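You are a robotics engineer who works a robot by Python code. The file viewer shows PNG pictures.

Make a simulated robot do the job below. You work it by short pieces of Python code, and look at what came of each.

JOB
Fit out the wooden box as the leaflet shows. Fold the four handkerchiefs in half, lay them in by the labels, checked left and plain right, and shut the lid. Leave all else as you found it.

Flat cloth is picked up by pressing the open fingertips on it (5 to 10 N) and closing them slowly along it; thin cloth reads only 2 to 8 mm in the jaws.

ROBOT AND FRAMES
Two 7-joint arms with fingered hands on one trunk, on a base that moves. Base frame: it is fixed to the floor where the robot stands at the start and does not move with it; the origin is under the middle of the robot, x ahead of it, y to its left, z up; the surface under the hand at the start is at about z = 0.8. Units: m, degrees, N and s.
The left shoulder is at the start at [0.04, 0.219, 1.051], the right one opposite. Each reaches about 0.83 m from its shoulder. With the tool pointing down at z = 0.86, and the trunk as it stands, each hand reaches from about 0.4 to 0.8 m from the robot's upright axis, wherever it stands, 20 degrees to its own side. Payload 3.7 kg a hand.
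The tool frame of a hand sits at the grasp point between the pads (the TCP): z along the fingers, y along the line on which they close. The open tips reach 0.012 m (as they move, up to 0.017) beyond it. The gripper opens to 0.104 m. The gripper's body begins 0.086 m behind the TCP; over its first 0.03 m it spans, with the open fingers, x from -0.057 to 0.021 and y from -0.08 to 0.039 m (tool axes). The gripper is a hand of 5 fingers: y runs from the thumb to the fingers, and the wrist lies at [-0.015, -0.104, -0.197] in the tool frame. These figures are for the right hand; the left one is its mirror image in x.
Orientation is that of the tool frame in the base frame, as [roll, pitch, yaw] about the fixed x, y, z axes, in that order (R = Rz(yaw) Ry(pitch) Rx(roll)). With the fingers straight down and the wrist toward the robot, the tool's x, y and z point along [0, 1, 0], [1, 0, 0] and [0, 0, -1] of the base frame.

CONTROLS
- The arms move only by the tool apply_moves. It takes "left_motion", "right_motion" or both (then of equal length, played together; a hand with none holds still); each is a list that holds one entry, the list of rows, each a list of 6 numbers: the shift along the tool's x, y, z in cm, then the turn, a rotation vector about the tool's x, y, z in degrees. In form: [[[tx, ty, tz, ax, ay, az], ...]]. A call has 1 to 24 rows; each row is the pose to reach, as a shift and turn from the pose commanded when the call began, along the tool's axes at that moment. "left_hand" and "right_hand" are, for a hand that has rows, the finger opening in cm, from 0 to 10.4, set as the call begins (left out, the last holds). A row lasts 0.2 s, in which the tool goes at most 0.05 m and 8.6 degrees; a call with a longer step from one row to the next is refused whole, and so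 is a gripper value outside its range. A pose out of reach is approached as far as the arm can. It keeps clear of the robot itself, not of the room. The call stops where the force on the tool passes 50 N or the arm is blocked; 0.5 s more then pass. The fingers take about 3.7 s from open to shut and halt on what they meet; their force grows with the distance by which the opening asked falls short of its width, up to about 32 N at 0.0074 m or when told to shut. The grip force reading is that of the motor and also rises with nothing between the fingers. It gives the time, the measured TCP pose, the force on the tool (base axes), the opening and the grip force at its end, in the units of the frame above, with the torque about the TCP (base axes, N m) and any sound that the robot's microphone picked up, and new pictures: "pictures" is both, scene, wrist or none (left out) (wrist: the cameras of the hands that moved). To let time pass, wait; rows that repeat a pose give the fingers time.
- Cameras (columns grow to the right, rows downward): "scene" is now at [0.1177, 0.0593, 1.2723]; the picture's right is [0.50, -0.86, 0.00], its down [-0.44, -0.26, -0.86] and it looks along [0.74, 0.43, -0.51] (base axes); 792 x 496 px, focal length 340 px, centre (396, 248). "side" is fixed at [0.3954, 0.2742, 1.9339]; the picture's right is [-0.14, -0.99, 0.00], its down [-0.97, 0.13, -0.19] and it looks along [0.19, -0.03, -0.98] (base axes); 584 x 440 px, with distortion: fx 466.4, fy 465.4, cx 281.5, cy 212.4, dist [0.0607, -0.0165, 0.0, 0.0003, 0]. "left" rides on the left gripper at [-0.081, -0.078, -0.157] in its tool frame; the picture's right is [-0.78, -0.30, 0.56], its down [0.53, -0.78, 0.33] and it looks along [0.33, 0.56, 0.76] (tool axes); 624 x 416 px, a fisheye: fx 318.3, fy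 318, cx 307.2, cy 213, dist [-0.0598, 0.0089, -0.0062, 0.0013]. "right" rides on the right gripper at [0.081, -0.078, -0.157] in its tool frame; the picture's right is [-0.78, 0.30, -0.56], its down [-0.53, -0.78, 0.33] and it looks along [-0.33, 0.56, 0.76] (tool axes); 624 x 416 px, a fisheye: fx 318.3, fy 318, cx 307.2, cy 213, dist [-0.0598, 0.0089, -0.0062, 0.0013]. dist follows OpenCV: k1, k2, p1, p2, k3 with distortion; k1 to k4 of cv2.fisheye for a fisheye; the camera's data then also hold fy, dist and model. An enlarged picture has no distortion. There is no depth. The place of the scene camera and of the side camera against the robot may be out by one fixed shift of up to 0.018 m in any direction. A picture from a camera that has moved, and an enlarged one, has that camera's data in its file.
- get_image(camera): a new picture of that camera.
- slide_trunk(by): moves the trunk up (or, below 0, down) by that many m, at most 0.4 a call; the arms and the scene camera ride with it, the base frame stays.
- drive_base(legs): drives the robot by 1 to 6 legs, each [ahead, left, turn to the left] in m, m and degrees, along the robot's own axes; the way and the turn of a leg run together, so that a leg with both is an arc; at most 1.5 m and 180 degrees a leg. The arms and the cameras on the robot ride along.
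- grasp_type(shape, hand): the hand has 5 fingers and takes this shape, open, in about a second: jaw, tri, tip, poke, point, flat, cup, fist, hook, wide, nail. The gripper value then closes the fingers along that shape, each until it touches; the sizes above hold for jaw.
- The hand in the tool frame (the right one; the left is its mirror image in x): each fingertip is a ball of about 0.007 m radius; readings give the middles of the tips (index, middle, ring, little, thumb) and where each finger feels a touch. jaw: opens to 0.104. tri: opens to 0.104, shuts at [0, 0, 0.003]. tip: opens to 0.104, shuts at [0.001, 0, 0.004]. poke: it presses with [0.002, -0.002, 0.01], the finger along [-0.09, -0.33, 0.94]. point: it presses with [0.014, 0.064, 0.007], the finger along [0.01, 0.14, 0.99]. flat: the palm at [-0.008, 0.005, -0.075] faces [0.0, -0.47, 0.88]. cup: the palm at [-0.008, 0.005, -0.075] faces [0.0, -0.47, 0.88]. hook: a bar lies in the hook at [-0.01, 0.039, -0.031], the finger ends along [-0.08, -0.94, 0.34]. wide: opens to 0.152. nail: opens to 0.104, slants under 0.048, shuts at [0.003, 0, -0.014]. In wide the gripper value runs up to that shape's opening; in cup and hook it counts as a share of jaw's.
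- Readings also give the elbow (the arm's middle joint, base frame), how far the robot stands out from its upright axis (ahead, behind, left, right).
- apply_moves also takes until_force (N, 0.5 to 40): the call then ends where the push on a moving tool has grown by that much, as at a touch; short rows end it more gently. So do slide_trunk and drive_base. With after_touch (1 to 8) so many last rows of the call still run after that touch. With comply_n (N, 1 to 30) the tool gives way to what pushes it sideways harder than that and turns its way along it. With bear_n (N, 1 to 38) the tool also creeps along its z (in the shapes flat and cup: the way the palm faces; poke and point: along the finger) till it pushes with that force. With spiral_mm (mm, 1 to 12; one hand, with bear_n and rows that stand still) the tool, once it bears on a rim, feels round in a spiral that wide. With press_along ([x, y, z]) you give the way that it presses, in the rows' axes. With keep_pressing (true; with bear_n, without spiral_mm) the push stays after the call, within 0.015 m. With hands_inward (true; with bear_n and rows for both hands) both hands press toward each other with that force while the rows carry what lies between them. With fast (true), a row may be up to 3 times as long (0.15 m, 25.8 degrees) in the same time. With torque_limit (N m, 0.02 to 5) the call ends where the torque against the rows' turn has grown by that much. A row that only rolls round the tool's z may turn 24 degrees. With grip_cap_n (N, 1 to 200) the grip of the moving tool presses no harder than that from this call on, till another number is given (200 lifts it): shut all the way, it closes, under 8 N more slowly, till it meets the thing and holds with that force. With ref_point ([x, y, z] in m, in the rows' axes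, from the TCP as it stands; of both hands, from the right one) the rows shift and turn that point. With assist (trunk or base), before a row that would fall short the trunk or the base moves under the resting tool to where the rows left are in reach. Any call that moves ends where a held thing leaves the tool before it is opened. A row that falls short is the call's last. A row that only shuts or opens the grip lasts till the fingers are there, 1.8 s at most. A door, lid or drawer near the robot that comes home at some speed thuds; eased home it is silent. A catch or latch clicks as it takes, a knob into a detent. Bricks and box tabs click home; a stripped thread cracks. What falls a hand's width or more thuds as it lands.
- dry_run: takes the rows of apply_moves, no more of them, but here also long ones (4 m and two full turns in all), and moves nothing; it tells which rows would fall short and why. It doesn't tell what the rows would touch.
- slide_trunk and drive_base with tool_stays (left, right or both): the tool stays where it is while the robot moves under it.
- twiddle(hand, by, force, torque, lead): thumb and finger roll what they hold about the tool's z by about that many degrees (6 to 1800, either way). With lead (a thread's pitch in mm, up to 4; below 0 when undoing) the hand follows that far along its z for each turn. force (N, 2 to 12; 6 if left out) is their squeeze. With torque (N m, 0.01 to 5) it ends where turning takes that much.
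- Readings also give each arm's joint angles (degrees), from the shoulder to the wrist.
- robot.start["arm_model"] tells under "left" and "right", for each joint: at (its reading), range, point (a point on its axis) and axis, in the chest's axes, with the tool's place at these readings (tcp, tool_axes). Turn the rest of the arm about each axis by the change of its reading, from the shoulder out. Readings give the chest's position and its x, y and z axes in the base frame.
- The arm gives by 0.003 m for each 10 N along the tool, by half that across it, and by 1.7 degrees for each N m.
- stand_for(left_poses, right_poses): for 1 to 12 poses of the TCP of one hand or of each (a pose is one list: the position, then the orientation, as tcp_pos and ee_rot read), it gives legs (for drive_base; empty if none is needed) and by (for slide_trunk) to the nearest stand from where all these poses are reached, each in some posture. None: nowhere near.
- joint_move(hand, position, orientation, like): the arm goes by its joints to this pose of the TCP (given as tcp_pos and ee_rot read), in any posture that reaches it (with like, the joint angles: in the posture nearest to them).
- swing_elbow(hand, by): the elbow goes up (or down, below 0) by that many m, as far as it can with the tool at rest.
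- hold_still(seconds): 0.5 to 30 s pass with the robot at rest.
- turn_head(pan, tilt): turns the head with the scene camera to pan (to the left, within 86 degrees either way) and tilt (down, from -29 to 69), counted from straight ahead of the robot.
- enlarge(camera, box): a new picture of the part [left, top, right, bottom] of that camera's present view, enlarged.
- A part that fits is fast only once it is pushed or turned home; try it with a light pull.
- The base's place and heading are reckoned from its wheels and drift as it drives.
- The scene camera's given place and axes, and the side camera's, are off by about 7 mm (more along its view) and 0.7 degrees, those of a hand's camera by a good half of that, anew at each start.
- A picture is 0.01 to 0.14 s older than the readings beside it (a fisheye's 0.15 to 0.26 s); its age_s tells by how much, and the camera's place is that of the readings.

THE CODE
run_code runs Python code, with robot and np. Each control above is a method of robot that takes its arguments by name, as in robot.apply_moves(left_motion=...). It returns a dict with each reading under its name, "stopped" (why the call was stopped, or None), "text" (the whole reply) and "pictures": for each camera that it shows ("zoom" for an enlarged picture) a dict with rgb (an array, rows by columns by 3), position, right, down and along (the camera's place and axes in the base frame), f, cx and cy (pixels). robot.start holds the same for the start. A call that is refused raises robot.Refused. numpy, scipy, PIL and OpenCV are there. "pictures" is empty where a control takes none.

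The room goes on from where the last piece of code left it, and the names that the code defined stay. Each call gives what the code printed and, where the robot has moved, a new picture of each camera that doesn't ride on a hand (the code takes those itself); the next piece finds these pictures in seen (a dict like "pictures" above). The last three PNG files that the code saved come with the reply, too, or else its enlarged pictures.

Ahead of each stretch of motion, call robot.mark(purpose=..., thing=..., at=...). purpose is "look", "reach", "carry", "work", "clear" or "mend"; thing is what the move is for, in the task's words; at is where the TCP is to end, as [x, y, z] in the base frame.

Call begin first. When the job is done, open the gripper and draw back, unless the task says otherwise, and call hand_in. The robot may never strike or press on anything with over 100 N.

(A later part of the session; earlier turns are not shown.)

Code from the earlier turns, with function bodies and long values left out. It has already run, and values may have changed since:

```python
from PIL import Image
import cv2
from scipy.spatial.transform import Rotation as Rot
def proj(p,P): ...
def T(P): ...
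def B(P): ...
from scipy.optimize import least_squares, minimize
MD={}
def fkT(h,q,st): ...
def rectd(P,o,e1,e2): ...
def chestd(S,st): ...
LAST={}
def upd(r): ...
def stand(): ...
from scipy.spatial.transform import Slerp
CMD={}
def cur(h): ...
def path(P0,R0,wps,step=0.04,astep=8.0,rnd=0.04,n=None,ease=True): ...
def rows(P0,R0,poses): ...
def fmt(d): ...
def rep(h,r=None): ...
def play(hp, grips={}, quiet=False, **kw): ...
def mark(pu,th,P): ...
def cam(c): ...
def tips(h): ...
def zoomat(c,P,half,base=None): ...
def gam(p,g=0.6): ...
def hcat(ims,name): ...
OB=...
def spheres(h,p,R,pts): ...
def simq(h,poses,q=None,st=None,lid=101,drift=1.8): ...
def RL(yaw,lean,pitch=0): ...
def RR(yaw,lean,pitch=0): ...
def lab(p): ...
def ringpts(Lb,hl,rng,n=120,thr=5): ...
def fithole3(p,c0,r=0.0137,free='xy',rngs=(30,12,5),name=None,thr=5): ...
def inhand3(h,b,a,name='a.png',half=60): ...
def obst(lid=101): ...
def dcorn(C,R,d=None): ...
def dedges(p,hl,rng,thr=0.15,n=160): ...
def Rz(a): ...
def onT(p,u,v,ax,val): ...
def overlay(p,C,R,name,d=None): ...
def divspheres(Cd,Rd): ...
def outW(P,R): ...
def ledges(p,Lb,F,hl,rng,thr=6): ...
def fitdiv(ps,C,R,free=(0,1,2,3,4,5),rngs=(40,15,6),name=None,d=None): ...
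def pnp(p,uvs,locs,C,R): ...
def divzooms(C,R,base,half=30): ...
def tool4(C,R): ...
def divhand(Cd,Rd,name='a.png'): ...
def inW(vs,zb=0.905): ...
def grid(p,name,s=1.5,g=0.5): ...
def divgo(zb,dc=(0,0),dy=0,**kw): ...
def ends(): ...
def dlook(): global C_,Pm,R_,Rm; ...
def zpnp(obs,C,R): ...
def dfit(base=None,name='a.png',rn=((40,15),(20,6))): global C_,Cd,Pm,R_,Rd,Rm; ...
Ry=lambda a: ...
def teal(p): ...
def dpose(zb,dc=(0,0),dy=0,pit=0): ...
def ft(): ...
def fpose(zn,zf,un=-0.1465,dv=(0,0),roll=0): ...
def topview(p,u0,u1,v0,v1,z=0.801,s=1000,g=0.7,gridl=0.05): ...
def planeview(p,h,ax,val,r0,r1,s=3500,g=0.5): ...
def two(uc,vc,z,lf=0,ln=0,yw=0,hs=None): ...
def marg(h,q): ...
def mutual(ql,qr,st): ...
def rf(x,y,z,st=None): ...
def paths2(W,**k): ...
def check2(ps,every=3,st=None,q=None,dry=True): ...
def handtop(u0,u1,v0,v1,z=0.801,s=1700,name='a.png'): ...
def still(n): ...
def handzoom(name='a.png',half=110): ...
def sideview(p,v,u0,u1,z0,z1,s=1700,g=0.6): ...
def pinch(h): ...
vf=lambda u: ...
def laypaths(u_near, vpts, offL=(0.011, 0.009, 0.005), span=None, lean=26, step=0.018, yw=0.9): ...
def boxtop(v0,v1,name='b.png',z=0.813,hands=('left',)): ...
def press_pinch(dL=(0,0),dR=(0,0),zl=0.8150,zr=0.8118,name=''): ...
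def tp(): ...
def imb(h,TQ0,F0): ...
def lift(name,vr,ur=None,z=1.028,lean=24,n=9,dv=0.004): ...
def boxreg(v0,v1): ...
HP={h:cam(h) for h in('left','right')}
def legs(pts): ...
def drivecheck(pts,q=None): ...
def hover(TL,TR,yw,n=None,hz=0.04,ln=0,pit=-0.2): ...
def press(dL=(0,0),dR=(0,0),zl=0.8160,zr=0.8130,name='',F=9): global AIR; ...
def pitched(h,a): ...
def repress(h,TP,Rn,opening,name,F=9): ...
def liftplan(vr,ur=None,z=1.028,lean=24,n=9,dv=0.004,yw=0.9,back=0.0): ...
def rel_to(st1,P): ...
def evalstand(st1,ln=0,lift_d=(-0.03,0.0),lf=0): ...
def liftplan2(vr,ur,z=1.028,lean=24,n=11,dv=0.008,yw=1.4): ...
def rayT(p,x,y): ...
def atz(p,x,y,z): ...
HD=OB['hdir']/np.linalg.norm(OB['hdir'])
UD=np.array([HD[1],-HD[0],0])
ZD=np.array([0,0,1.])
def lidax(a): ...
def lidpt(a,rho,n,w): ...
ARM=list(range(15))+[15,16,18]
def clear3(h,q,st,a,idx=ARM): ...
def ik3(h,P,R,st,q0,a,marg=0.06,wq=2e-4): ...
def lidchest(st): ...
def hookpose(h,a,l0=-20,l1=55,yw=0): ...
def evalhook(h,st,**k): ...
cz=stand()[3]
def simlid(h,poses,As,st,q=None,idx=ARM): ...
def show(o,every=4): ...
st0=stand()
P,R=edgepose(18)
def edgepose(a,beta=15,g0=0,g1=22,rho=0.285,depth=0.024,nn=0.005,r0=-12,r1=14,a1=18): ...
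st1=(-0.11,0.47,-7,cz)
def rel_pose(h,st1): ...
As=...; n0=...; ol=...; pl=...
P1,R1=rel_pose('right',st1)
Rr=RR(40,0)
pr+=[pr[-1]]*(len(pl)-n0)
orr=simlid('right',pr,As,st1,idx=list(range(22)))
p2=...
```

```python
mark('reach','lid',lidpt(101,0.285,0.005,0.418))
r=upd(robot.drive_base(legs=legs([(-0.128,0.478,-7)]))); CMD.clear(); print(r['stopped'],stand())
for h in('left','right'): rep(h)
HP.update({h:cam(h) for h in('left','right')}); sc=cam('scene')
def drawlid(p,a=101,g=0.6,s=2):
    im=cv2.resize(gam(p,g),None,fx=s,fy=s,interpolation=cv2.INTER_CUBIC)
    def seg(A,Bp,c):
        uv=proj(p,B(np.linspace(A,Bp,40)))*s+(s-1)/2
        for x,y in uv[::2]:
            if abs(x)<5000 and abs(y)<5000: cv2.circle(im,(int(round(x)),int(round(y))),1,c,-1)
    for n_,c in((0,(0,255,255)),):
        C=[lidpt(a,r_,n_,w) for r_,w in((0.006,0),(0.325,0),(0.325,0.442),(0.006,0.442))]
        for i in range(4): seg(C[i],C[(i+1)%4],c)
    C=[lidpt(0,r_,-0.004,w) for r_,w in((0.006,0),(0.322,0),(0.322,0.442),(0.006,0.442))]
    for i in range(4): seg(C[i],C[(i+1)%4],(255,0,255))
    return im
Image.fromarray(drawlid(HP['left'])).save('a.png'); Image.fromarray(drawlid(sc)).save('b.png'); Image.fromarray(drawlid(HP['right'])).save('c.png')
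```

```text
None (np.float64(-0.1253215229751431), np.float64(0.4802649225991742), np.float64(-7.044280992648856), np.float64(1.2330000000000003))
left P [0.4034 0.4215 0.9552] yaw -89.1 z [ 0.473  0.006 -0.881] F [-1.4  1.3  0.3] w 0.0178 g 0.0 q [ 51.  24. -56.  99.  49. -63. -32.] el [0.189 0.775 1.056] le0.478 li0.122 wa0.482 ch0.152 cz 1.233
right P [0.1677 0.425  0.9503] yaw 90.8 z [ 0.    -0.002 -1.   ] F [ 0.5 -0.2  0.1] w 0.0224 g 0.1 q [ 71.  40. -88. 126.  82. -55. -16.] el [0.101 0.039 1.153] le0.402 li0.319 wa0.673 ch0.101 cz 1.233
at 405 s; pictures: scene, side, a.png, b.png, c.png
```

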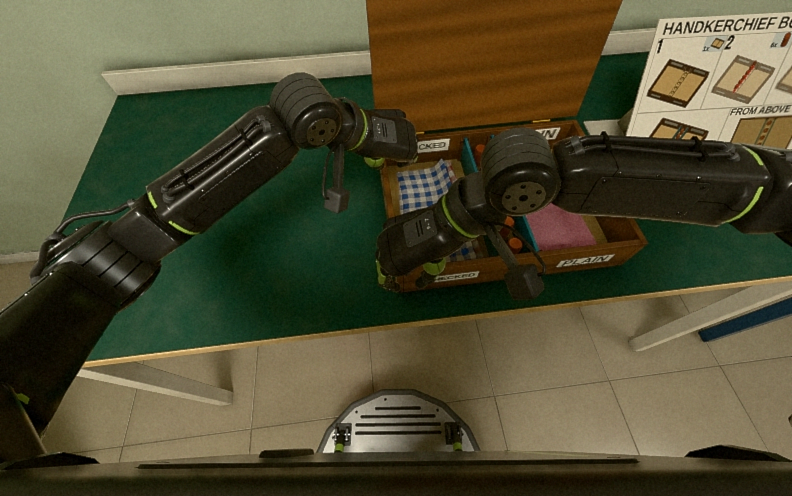

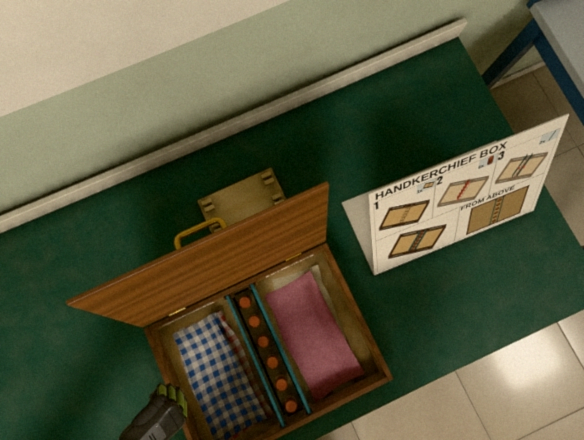

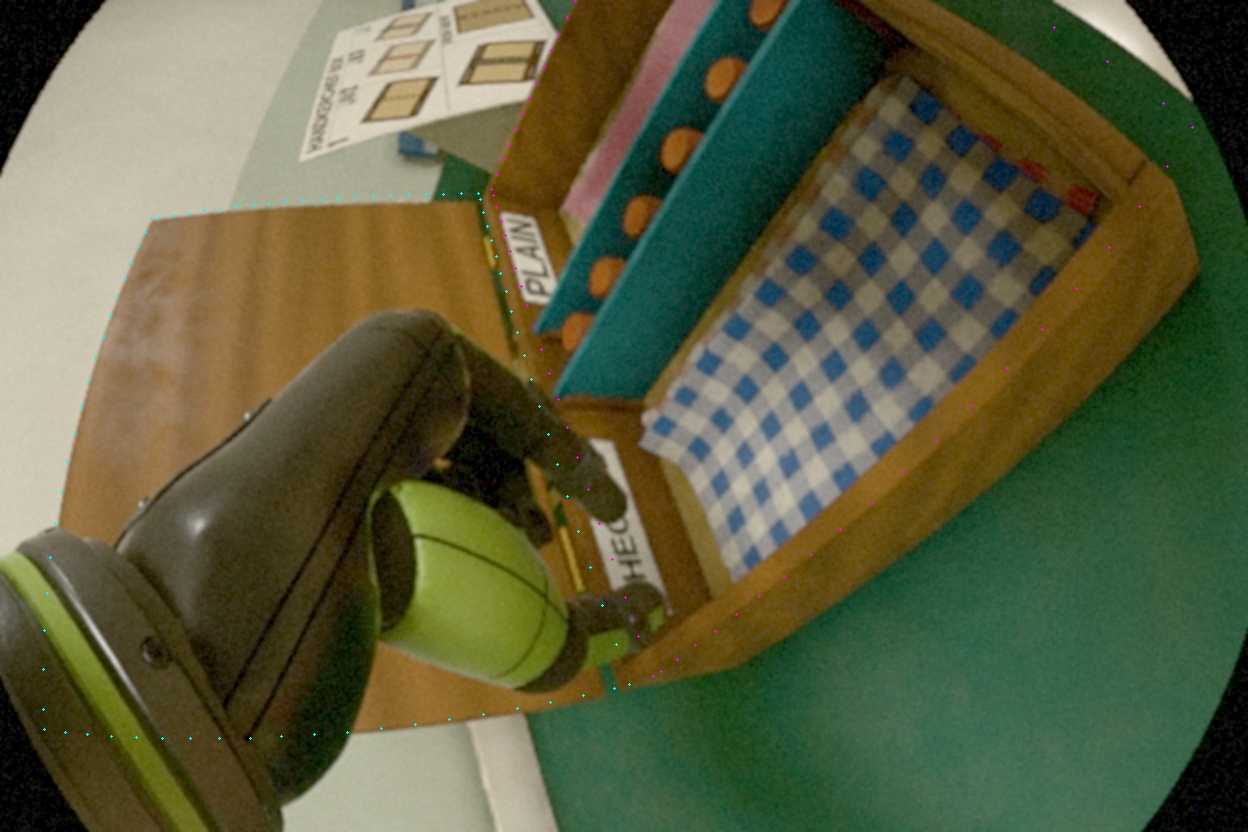

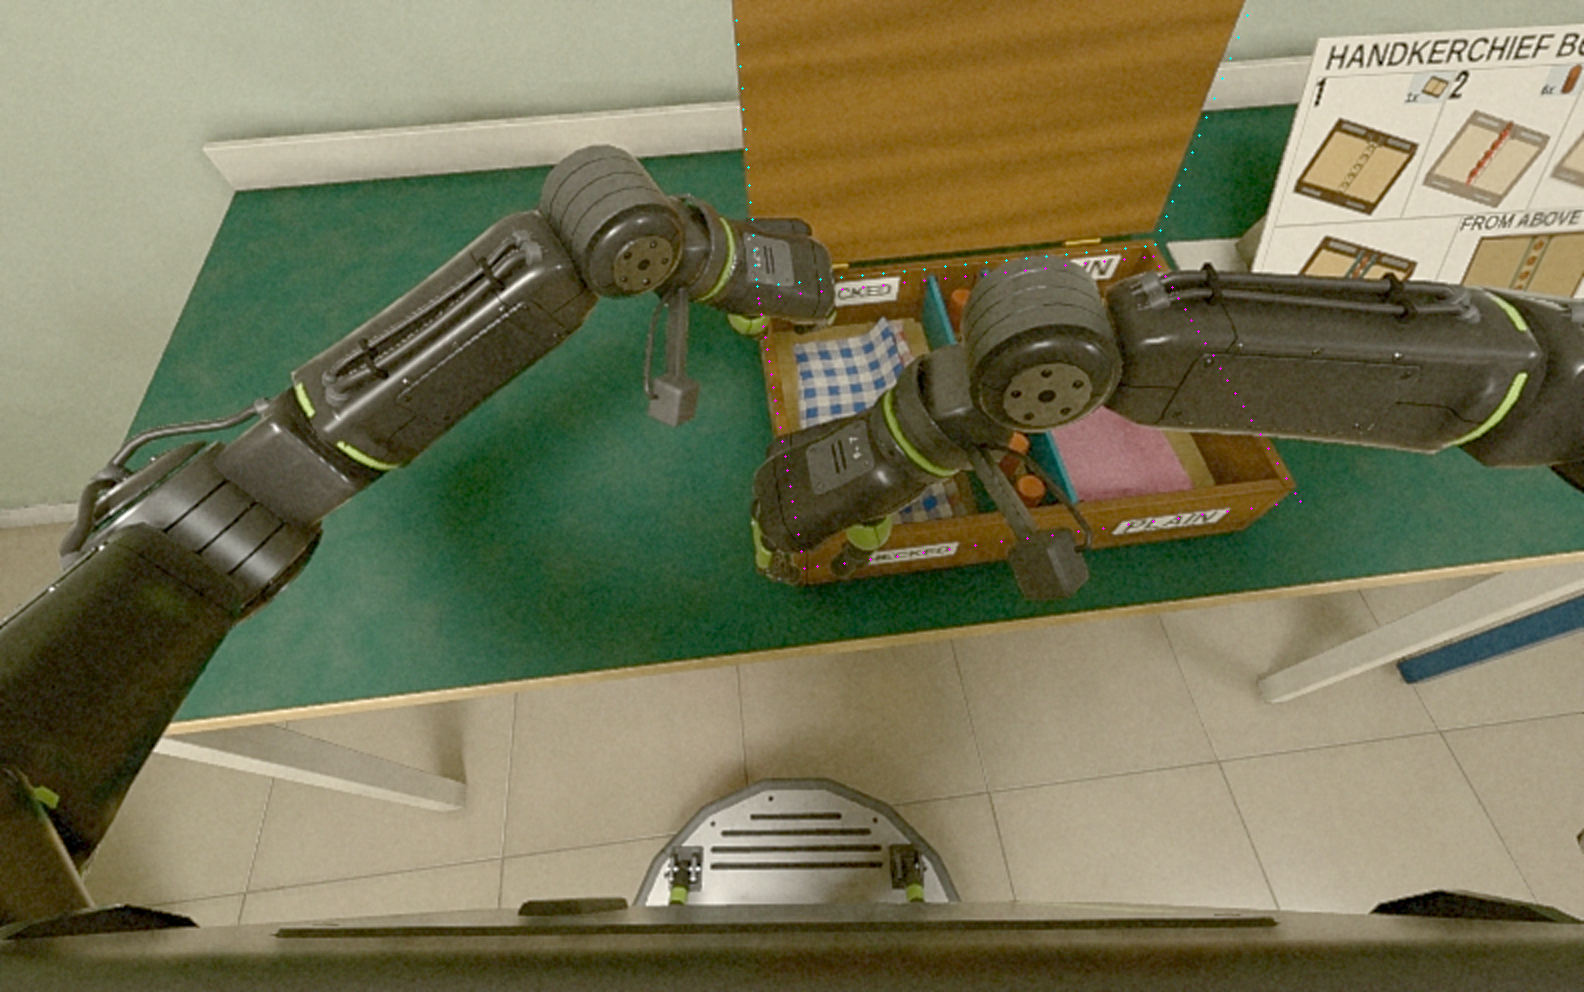

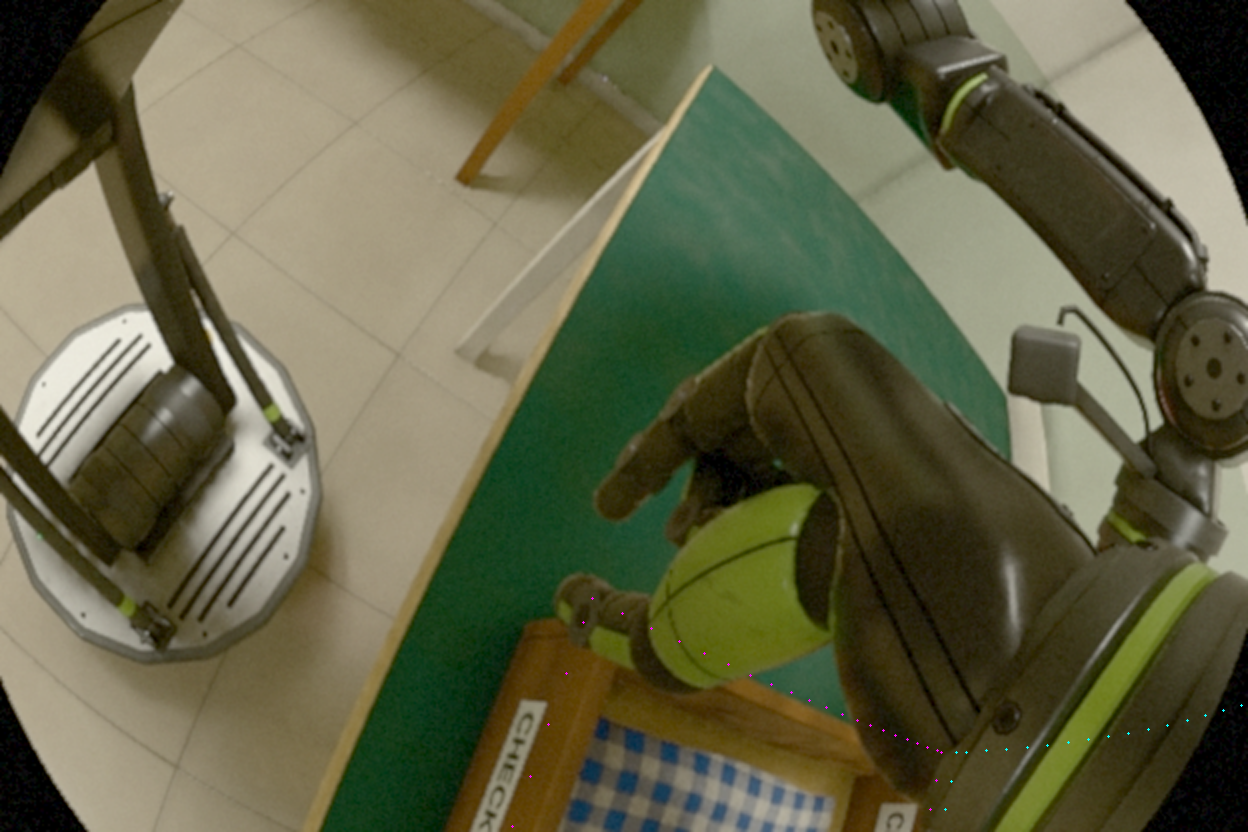

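```python
st1=stand(); OFL=np.array([0.008,0.002,0.004])
Pg,Rg=edgepose(101); Pg=Pg+OFL
P1,R1=cur('left')
Rm=Slerp([0,1],Rot.from_matrix([R1,Rg]))(0.55).as_matrix()
pl=path(P1,R1,[((0.49,0.495,1.075),Rm),(Pg-Rg[:,2]*0.06,Rg)]); n0=len(pl)
Rr=RR(42,0); pr=path(*cur('right'),[((0.203,0.215,1.10),Rr)],n=n0)
ol=simlid('left',pl,[101]*n0,st1,idx=list(range(22))); show(ol,6)
orr=simlid('right',pr,[101]*n0,st1,idx=list(range(22))); show(orr,6)
print('mutual',min(mutual(a[0],b[0],st1) for a,b in zip(ol,orr)))
d=robot.dry_run(left_motion=[rows(*cur('left'),pl)],right_motion=[rows(*cur('right'),pr)]); print(d['text'][:200])
if d['text'].startswith('every row is in reach') and min(x[2]['lid'] for x in ol)>0.02:
    r=play({'left':pl,'right':pr},{'left':4.0,'right':4.8})
    HP.update({h:cam(h) for h in('left','right')})
    Image.fromarray(drawlid(HP['left'])).save('a.png'); Image.fromarray(drawlid(HP['right'])).save('b.png')
```

```text
5 [53, 29, -40, 87, 76, -59, -19] e0.000 le0.534 li0.069 wa0.398 ch0.170 ta0.214
    11 [57, 27, -31, 72, 86, -53, 9] e0.000 le0.571 li0.041 wa0.321 ch0.171 ta0.231
    16 [63, 22, -30, 63, 80, -45, 44] e0.000 le0.572 li0.031 wa0.274 ch0.167 ta0.253
    min le0.485 li0.031 wa0.274 ch0.156 ta0.155 err 0.000
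    5 [72, 56, -78, 133, 85, -58, -6] e0.000 le0.455 li0.317 wa0.669 ch0.100 ta0.197
    11 [73, 71, -66, 135, 91, -63, 1] e0.000 le0.452 li0.318 wa0.657 ch0.119 ta0.253
    16 [73, 79, -57, 132, 96, -68, 5] e0.000 le0.421 li0.320 wa0.649 ch0.144 ta0.294
    min le0.406 li0.317 wa0.649 ch0.099 ta0.150 err 0.000
mutual 0.05212028863777917
every row is in reach
left fingertips at the last pose, as now bent (base frame): [[0.47, 0.609, 1.187], [0.437, 0.654, 1.191], [0.43, 0.665, 1.178], [0.427, 0.673, 1.168], [0.437, 0.601, 1.186]]
righ
left P [0.59   0.476  1.1873] yaw 1.4 z [ 0.029 -0.966 -0.258] F [-1.3  2.1 -0.3] w 0.0357 g 0.1 q [ 61.  17. -21.  64.  73. -50.  43.] el [0.222 0.746 1.1  ] le0.570 li0.028 wa0.274 ch0.157 cz 1.233
right P [0.2037 0.2147 1.0997] yaw 42.0 z [-0.001  0.004 -1.   ] F [ 0.4 -0.3  0.2] w 0.0479 g 0.0 q [ 84.  80. -69. 132.  97. -65.   4.] el [-0.079 -0.058  1.233] le0.419 li0.319 wa0.648 ch0.145 cz 1.233
   > left joints allow a turn about the tool's z of: [50.0, -70.0]
   > right joints allow a turn about the tool's z of: [40.0, -190.0]
at 410 s; pictures: scene, side, a.png, b.png
```

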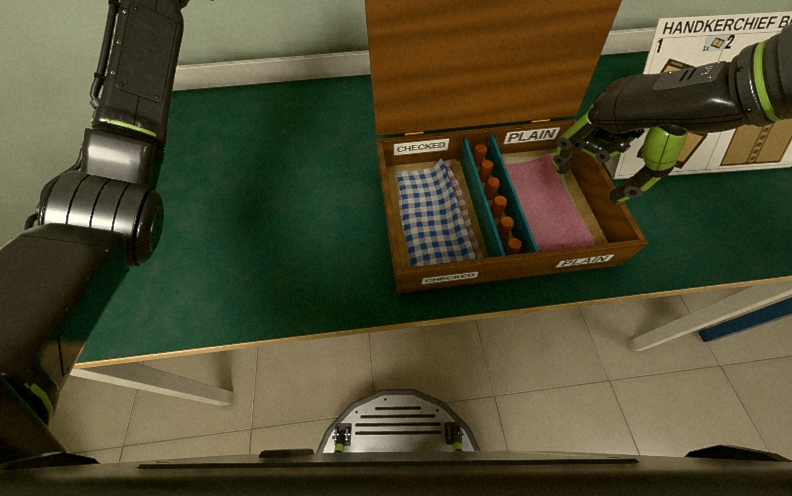

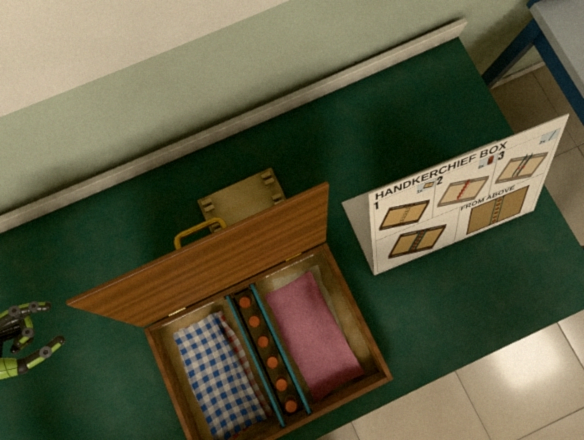

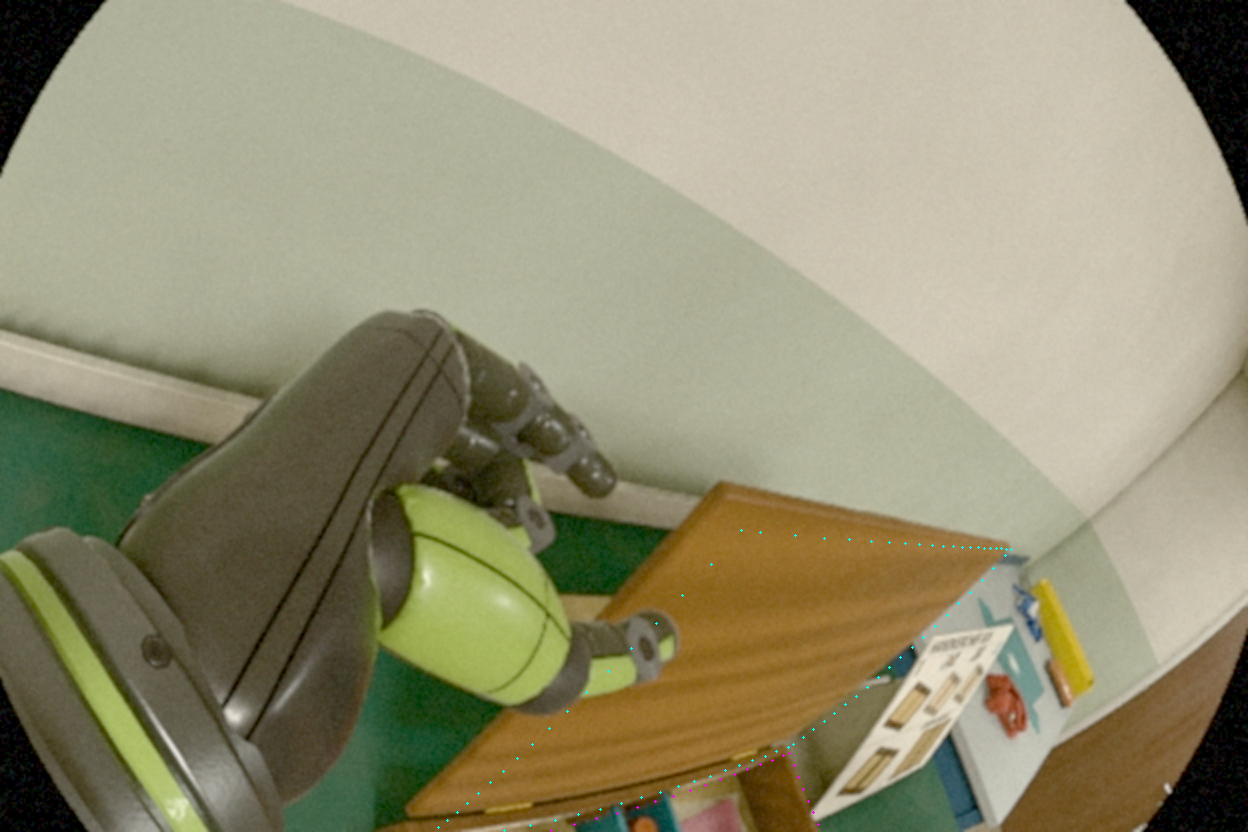

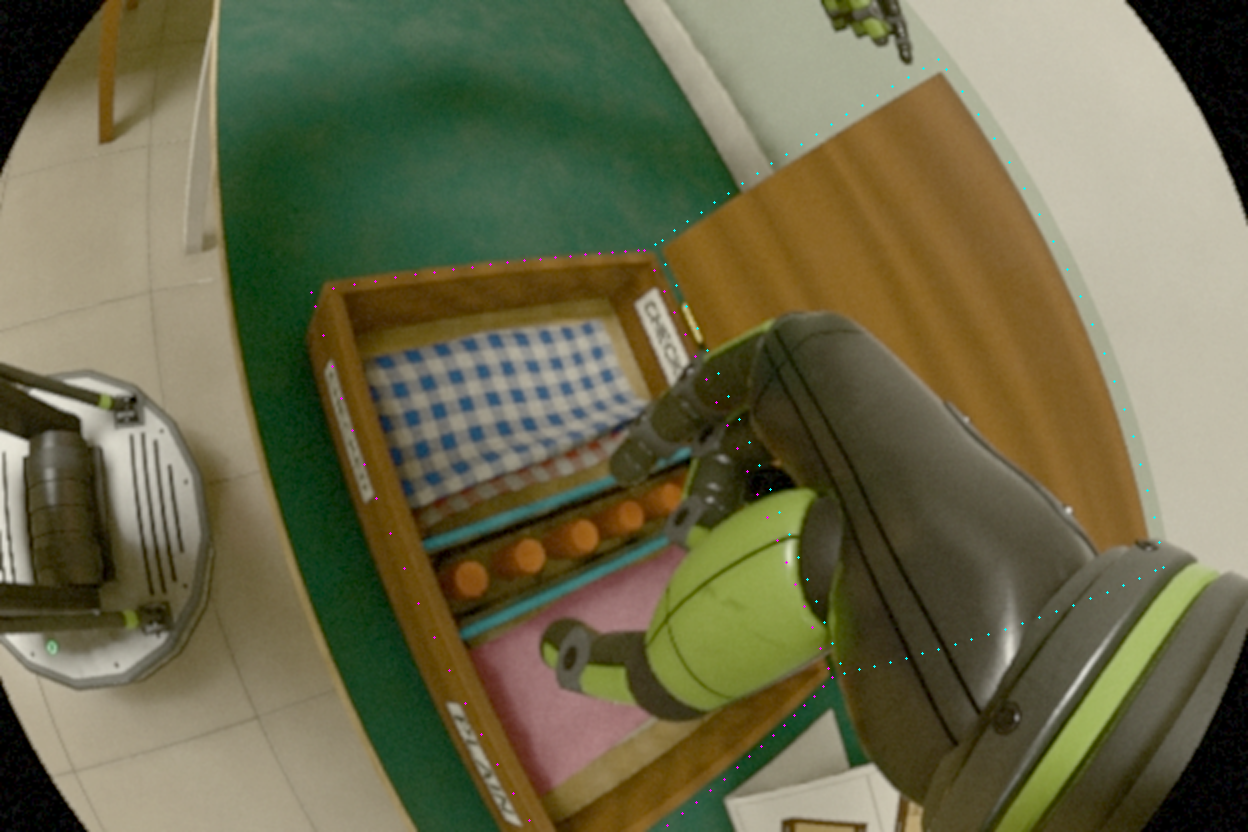

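```python
zs=robot.enlarge(camera='side',box=[0,270,120,370])['pictures']['zoom']; ZS=zs
zl=robot.enlarge(camera='left',box=[280,200,440,340])['pictures']['zoom']; ZL=zl
hcat([gam(zs,0.6),gam(zl,0.6)],'a.png') if zs['rgb'].shape[0]==zl['rgb'].shape[0] else (Image.fromarray(gam(zs,0.6)).save('a.png'),Image.fromarray(gam(zl,0.6)).save('b.png'))
print(zs['rgb'].shape,zl['rgb'].shape,T(tips('left'))[[0,4]])
zc=robot.enlarge(camera='scene',box=[370,110,660,300])['pictures']['zoom']; Image.fromarray(cv2.resize(gam(zc,0.55),None,fx=1.6,fy=1.6,interpolation=cv2.INTER_CUBIC)).save('c.png')
```

```text
(443, 584, 3) (624, 624, 3) [[0.6176 0.4724 1.186 ]
 [0.5621 0.4728 1.186 ]]
at 410 s; pictures: a.png, b.png, c.png
```

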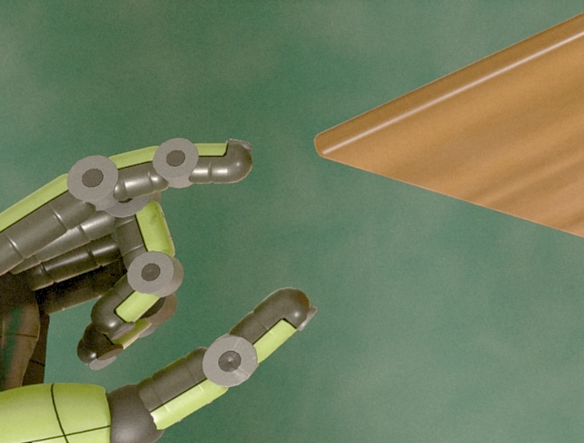

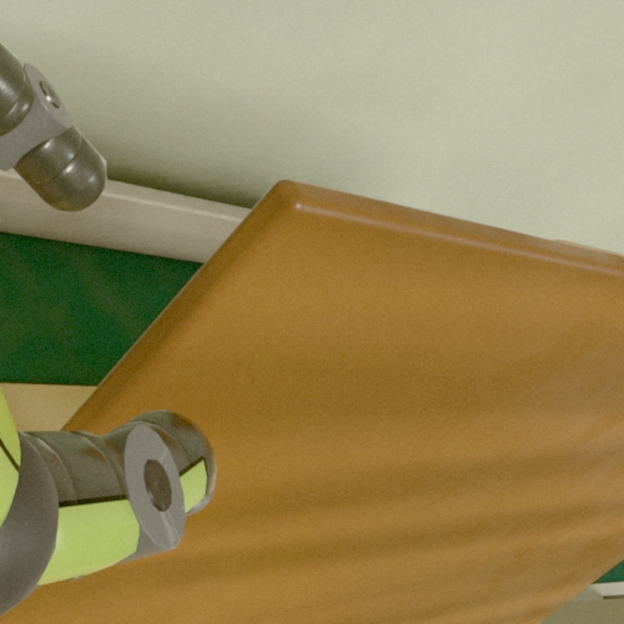

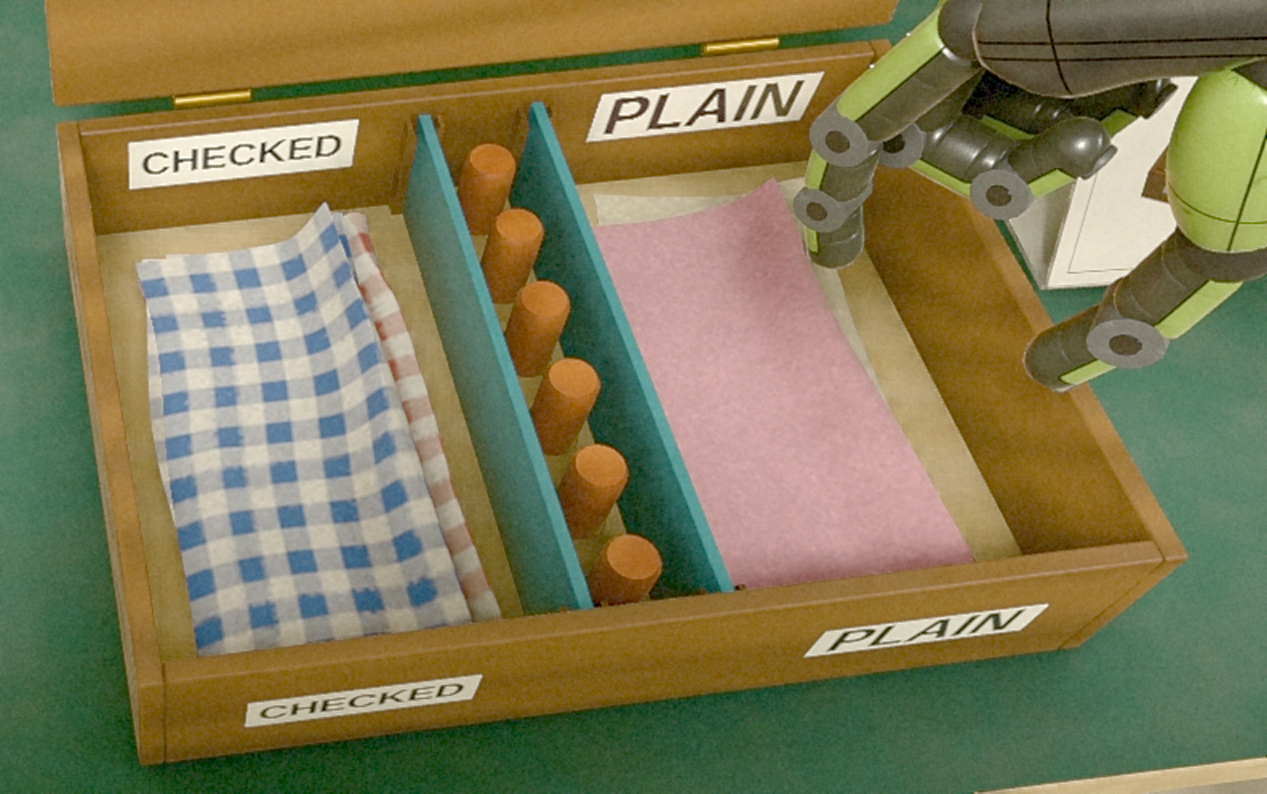

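```python
tt=T(tips('left'))
o1=atz(ZS,232,162,1.186)-tt[0]; o2=atz(ZS,290,310,1.186)-tt[4]; print(o1.round(4),o2.round(4)); off=(o1+o2)/2
def tri2(rs):
    A=np.zeros((3,3));b=np.zeros(3)
    for o,d in rs: M=np.eye(3)-np.outer(d,d); A+=M;b+=M@o
    X=np.linalg.solve(A,b); return X.round(4),[round(float(np.linalg.norm((np.eye(3)-np.outer(d,d))@(X-o))),4) for o,d in rs]
for nm,s_,l_ in[('inner',(320,156),(298,209)),('outer',(315,136),(283,180))]:
    o,d=rayT(ZS,*s_); print(nm,tri2([(o-off,d),rayT(ZL,*l_)]))
print('tip check',proj(ZL,tips('left')[[0,4]]).round(0))
print('model',lidpt(101,0.325,0,0.442), 'target',Pg)
pL=HP['left']
for nm,xy in[('bottom-left inner',(411/2,813/2)),('hinge',(510/2,806/2))]:
    print(nm,[onT(pL,*xy,2,z).round(4).tolist() for z in(0.893,0.9)])
```

```text
[-0.0332  0.0328  0.    ] [-0.034   0.0285  0.    ]
inner (array([0.6028, 0.4358, 1.2066]), [0.0021, 0.0021])
outer (array([0.6101, 0.4355, 1.2062]), [0.002, 0.002])
tip check [[ 70. 171.]
 [161. 446.]]
model [0.586  0.4404 1.208 ] target [0.5919 0.4183 1.1718]
bottom-left inner [[0.5478, 0.4375, 0.893], [0.5471, 0.4403, 0.9]]
hinge [[0.5448, 0.3588, 0.893], [0.5442, 0.3629, 0.9]]
at 410 s; pictures: none, as the robot has not moved
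```

```python
OFL=np.array([0.017,-0.003,0.003])
def EP(a,**k):
    P,R=edgepose(a,rho=0.28,**k); return P+OFL,R
Pg,Rg=EP(100.2); print(Pg)
F0L=T(LAST['left_force'])
mark('reach','lid',Pg)
ps=path(*cur('left'),[(Pg-Rg[:,2]*0.04,Rg),(Pg,Rg)],step=0.022)
r=play({'left':ps},{'left':2.2},grip_cap_n=20)
mark('work','shut the lid',EP(18)[0])
r=play({'left':[EP(a) for a in(98.5,96,93,90,88)]})
print('dF',(T(LAST['left_force'])-F0L).round(1))
HP['left']=cam('left'); Image.fromarray(gam(robot.enlarge(camera='left',box=[220,170,440,390])['pictures']['zoom'],0.6)).save('a.png')
```

```text
[0.5961 0.4132 1.1667]
left P [0.5963 0.413  1.1663] yaw 1.3 z [ 0.03  -0.965 -0.261] F [-1.3  2.3  0.1] w 0.0199 g 0.1 q [ 61.  10. -24.  58.  69. -44.  42.] el [0.227 0.705 1.1  ] le0.505 li-0.013 wa0.267 ch0.143 cz 1.233
   > left joints allow a turn about the tool's z of: [50.0, -60.0]
left P [0.5369 0.4117 1.1714] yaw -2.1 z [ 0.006 -0.964 -0.264] F [-0.6  2.5 -0.3] w 0.0227 g 0.1 q [ 53.  15. -25.  77.  67. -43.  45.] el [0.203 0.735 1.061] le0.508 li0.004 wa0.323 ch0.139 cz 1.233
   > left_touch: [[-0.0012, 0.0111, 0.0043], [0.0076, 0.0148, -0.0245], -, -, -]
   > left joints allow a turn about the tool's z of: [70.0, -100.0]
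dF [0.7 0.4 0. ]
at 413 s; pictures: scene, side, a.png
```

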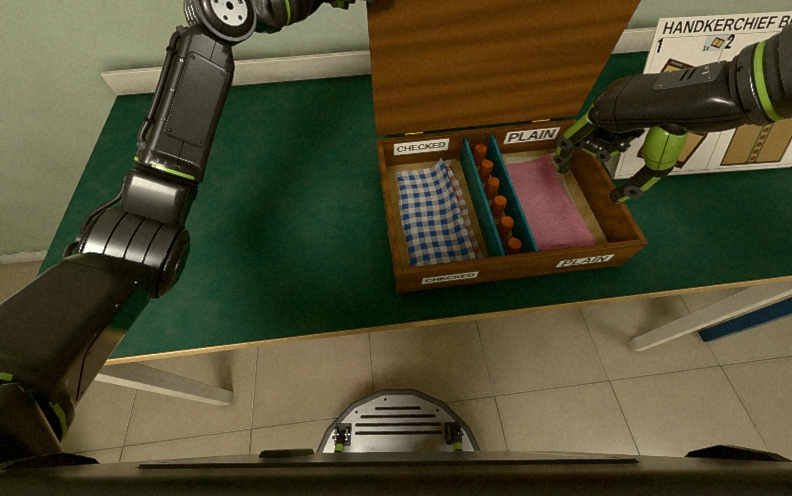

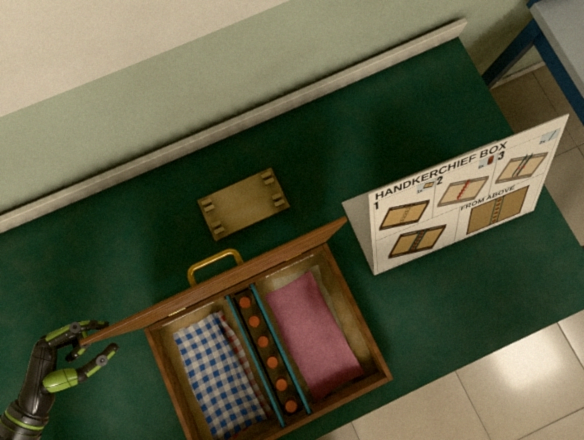

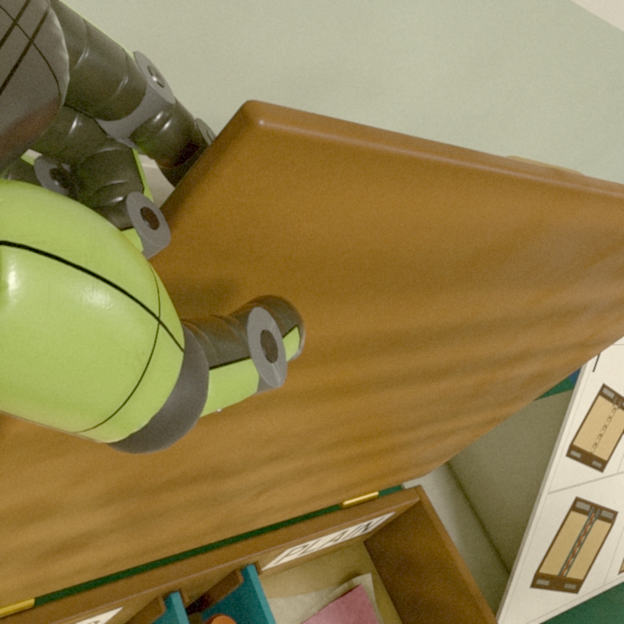

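```python
As=[85,80,74,68,62,56,50,44,38,32,27,22.5,19.5,18]
ps=[EP(a,depth=0.021) for a in As]
ol=simlid('left',ps,As,stand()); show(ol,5)
print('right clearance',min(clear3('right',np.array(LAST['right_joint angles']),stand(),a,list(range(22)))['lid'] for a in As))
print(robot.dry_run(left_motion=[rows(*cur('left'),ps)])['text'][:60])
r=play({'left':ps})
print('dF',(T(LAST['left_force'])-F0L).round(1))
HP.update({h:cam(h) for h in('left','right')}); hcat([gam(HP['left'],0.6),gam(HP['right'],0.6)],'a.png')
```

```text
4 [36, 26, -29, 105, 68, -33, 38] e0.000 le0.596 li0.043 wa0.468 ch0.141 ta0.149
    9 [24, 40, -46, 115, 96, -8, -10] e0.000 le0.605 li0.046 wa0.567 ch0.172 ta0.163
    13 [7, 29, -32, 111, 109, -23, -46] e0.000 le0.602 li0.047 wa0.595 ch0.138 ta0.119
    min le0.583 li0.041 wa0.370 ch0.138 ta0.119 err 0.000
right clearance 0.04
every row is in reach
left fingertips at the last pose, as n
left P [0.277  0.4085 0.9828] yaw -30.6 z [ 0.024 -0.897 -0.441] F [-2.1  3.6 -3.4] w 0.022 g 0.0 q [  6.  26. -29. 110. 105. -26. -44.] el [0.001 0.815 0.947] le0.527 li0.213 wa0.575 ch0.129 cz 1.233
   > left_touch: [-, -, -, -, [-0.0025, -0.0224, -0.0223]]
   > left joints allow a turn about the tool's z of: [170.0, 0.0]
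dF [-0.7  1.5 -3.1]
at 416 s; pictures: scene, side, a.png
```

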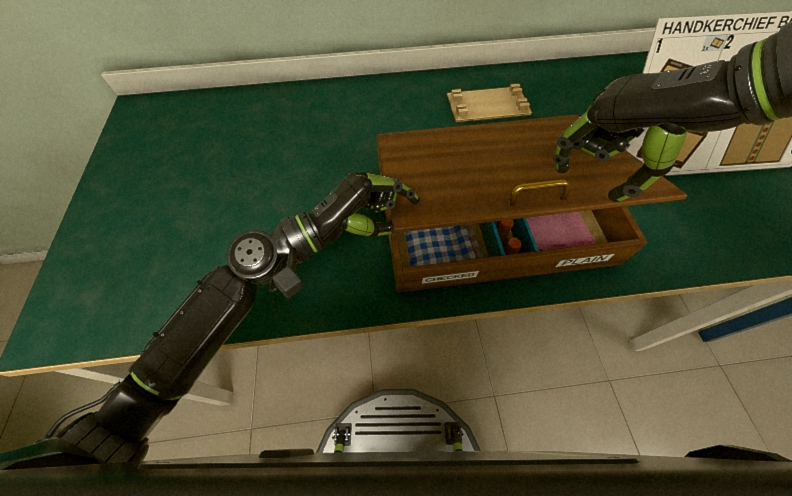

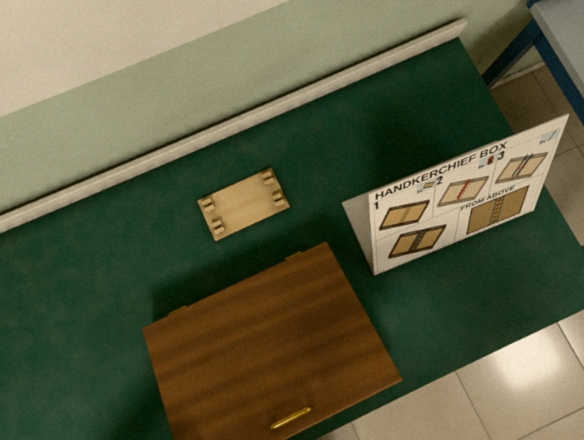

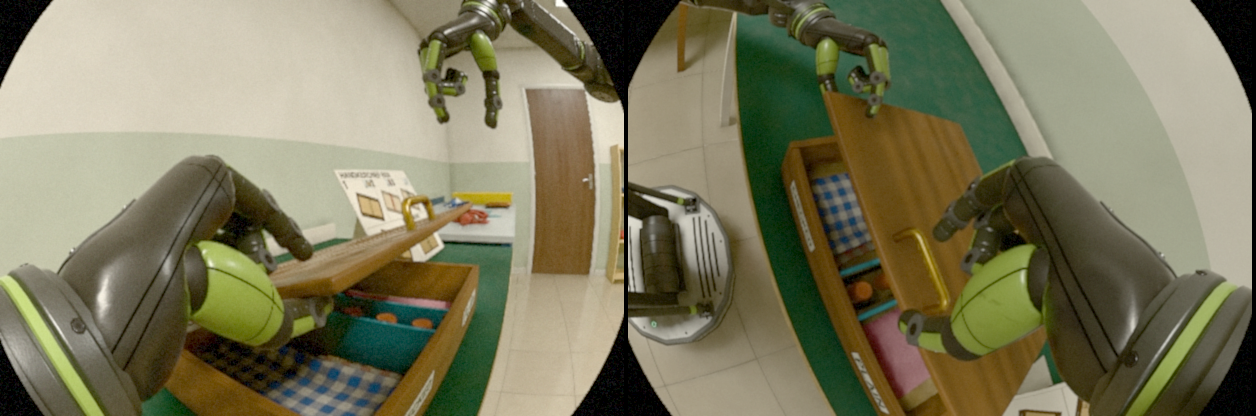

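```python
Pb=lidpt(18,0.288,0.045,0.221); sc=cam('scene')
ZR=zoomat('right',B(Pb),60,HP['right']); ZLh=zoomat('left',B(Pb+[0.015,0,0]),35,HP['left']); ZC=robot.enlarge(camera='scene',box=[495,150,655,230])['pictures']['zoom']
Image.fromarray(gam(ZR,0.6)).save('a.png'); Image.fromarray(gam(ZLh,0.6)).save('b.png'); Image.fromarray(gam(ZC,0.6)).save('c.png')
print(ZR['rgb'].shape,ZLh['rgb'].shape,ZC['rgb'].shape); print(T(tips('right'))[[0,4]], proj(ZC,tips('right')[[0,4]]).round(0), proj(ZR,tips('right')[[0,4]]).round(0))
```

```text
(624, 624, 3) (624, 624, 3) (496, 792, 3)
[[0.2258 0.236  1.0968]
 [0.1796 0.1928 1.0971]] [[333. 172.]
 [589. 306.]] [[326. 118.]
 [177. 578.]]
at 416 s; pictures: a.png, b.png, c.png
```

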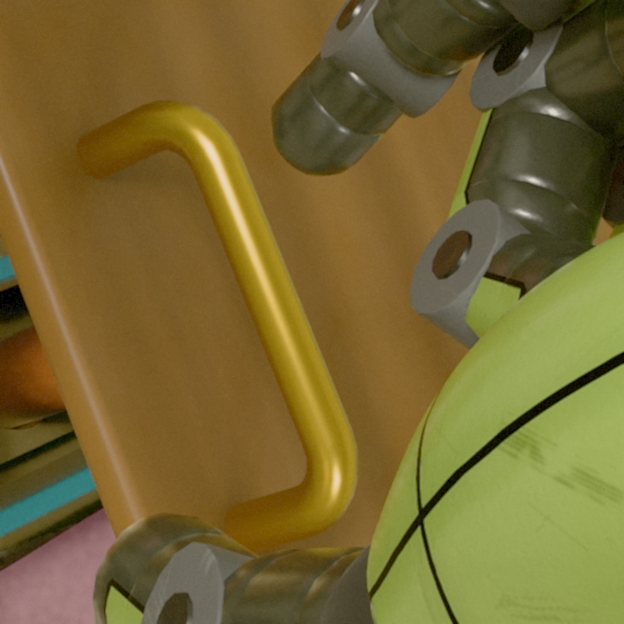

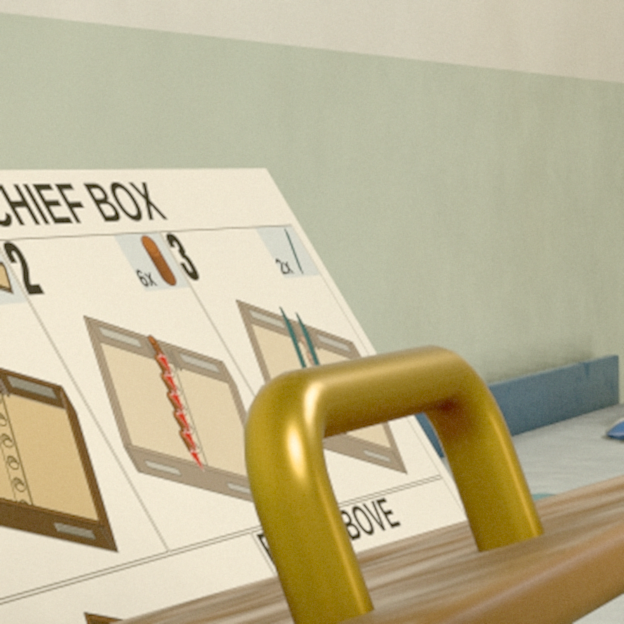

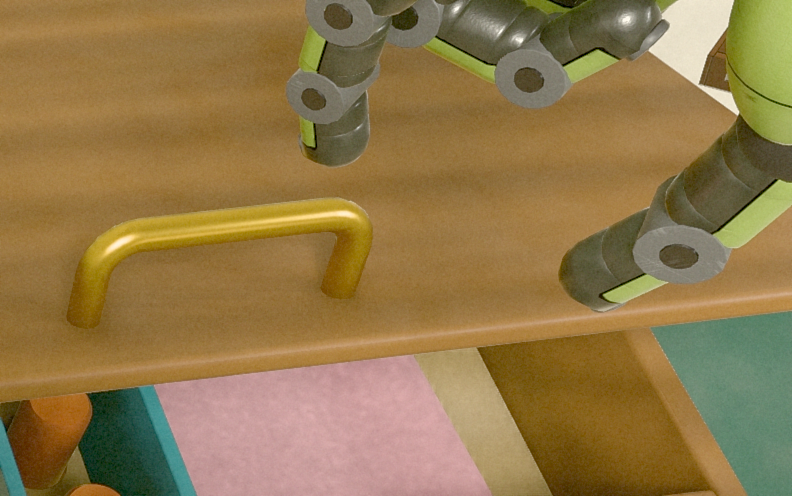

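```python
tr_=T(tips('right'))
def shift(p,obs):
    s=[]
    for X,xy in obs:
        o,d=rayT(p,*xy); w=X-o; s.append(w-d*(w@d))
    return np.mean(s,0)
sh=shift(ZC,[(tr_[0],(334,134)),(tr_[4],(595,272))]); print(sh.round(4))
HPt={}
for nm,r_,c_ in[('footL',(95,158),(84,317)),('footR',(240,530),(339,288)),('cornL',(185,128),(108,245)),('cornR',(328,497),(349,219))]:
    o,d=rayT(ZC,*c_); HPt[nm]=tri2([(o+sh,d),rayT(ZR,*r_)]); print(nm,HPt[nm])
fm=(HPt['footL'][0]+HPt['footR'][0])/2; cm=(HPt['cornL'][0]+HPt['cornR'][0])/2; print(fm,cm,cm-fm,np.linalg.norm(cm-fm))
print('bar mid on plane v',onT(ZR,272,305,1,cm[1]).round(4), [onT(ZR,272,305,2,z).round(4) for z in(1.01,1.02,1.03)])
sd=cam('side'); zs=zoomat('side',B(cm+[-0.02,0.02,0]),45); 
print('left cam',[onT(ZLh,*xy,1,v).round(4) for xy,v in(((300,415),0.255),((455,385),0.18))])
```

```text
[-0.0062  0.0007 -0.0055]
footL (array([0.2597, 0.2538, 0.9839]), [0.0006, 0.0006])
footR (array([0.2575, 0.1747, 0.988 ]), [0.0011, 0.0011])
cornL (array([0.2676, 0.2511, 1.0074]), [0.0012, 0.0012])
cornR (array([0.2686, 0.1752, 1.0059]), [0.0021, 0.0021])
[0.2586 0.2142 0.9859] [0.2681 0.2132 1.0067] [ 0.0095 -0.0011  0.0207] 0.022802412153103503
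bar mid on plane v [0.2607 0.2132 1.02  ] [array([0.2678, 0.2128, 1.01  ]), array([0.2607, 0.2131, 1.02  ]), array([0.2536, 0.2135, 1.03  ])]
left cam [array([0.2687, 0.255 , 1.0109]), array([0.271 , 0.18  , 1.0087])]
at 416 s; pictures: 1039_zoom.png
```

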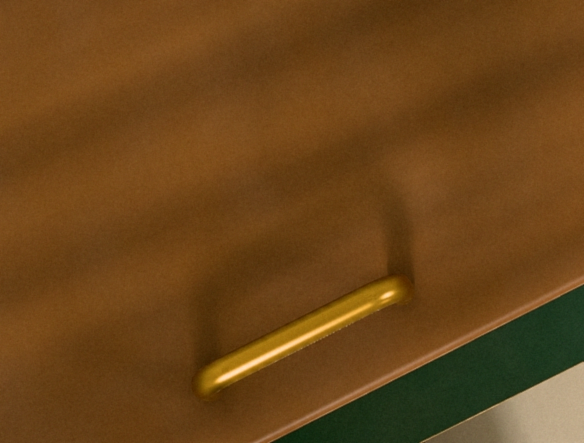

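```python
HR=np.array([0.537,0.213,0.889]); BAR18=np.array([0.268,0.213,1.0105]); A0=18.2
def RV(a): return Rot.from_rotvec(HD*np.radians(a)).as_matrix()
def RP(a,dn=-0.011,yw=23.4):
    bar=HR+RV(a-A0)@(BAR18-HR); n_=lidax(a)[1]; return bar+dn*n_, RV(a)@RR(yw,0)
print(RP(A0)[0],RP(A0)[1][:,2],RP(0)[0])
ps=path(*cur('right'),[RP(A0,0.04),RP(A0)],step=0.025,rnd=0.015)
allp=ps+[RP(a,-0.005) for a in(14,9,4,0)]
o=simlid('right',allp,[18]*len(ps)+[14,9,4,0],stand()); show(o,3)
print('mutual',min(mutual(np.array(LAST['left_joint angles']),x[0],stand()) for x in o))
F0R=T(LAST['right_force'])
mark('reach',"lid's handle",RP(A0)[0])
r=play({'right':ps},{'right':3.0},grip_cap_n=10)
print('dF right',(T(LAST['right_force'])-F0R).round(1),'left',(T(LAST['left_force'])-F0L).round(1))
HP.update({h:cam(h) for h in('left','right')})
hcat([gam(zoomat('left',B(BAR18+[0,0,0.005]),45,HP['left']),0.6),gam(zoomat('right',B(BAR18),70,HP['right']),0.6)],'a.png')
```

```text
[0.2646 0.2129 1.0001] [-0.3122 -0.0078 -0.95  ] [0.2435 0.2124 0.9094]
    2 [81, 65, -70, 119, 89, -76, 18] e0.000 le0.380 li0.145 wa0.606 ch0.213 ta0.331
    5 [75, 60, -72, 113, 83, -76, 23] e0.000 le0.345 li0.098 wa0.584 ch0.243 ta0.275
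    8 [64, 67, -72, 123, 68, -63, 27] e0.000 le0.348 li0.091 wa0.618 ch0.202 ta0.226
    10 [52, 71, -74, 127, 48, -49, 34] e0.000 le0.344 li0.089 wa0.642 ch0.170 ta0.178
    min le0.344 li0.087 wa0.577 ch0.157 ta0.178 err 0.000
mutual 0.15677632822926463
right P [0.2654 0.2133 0.9998] yaw 24.7 z [-0.311 -0.005 -0.95 ] F [ 0.5 -0.1  0.1] w 0.0304 g 0.0 q [ 79.  62. -80. 114.  84. -71.  23.] el [ 0.016 -0.03   1.206] le0.328 li0.221 wa0.569 ch0.242 cz 1.234
   > left_touch: [-, -, -, -, [-0.002, -0.0218, -0.0218]]
   > right joints allow a turn about the tool's z of: [170.0, -170.0]
dF right [-0.   0.2  0. ] left [-0.5  0.4 -3.5]
at 418 s; pictures: scene, side, a.png
```

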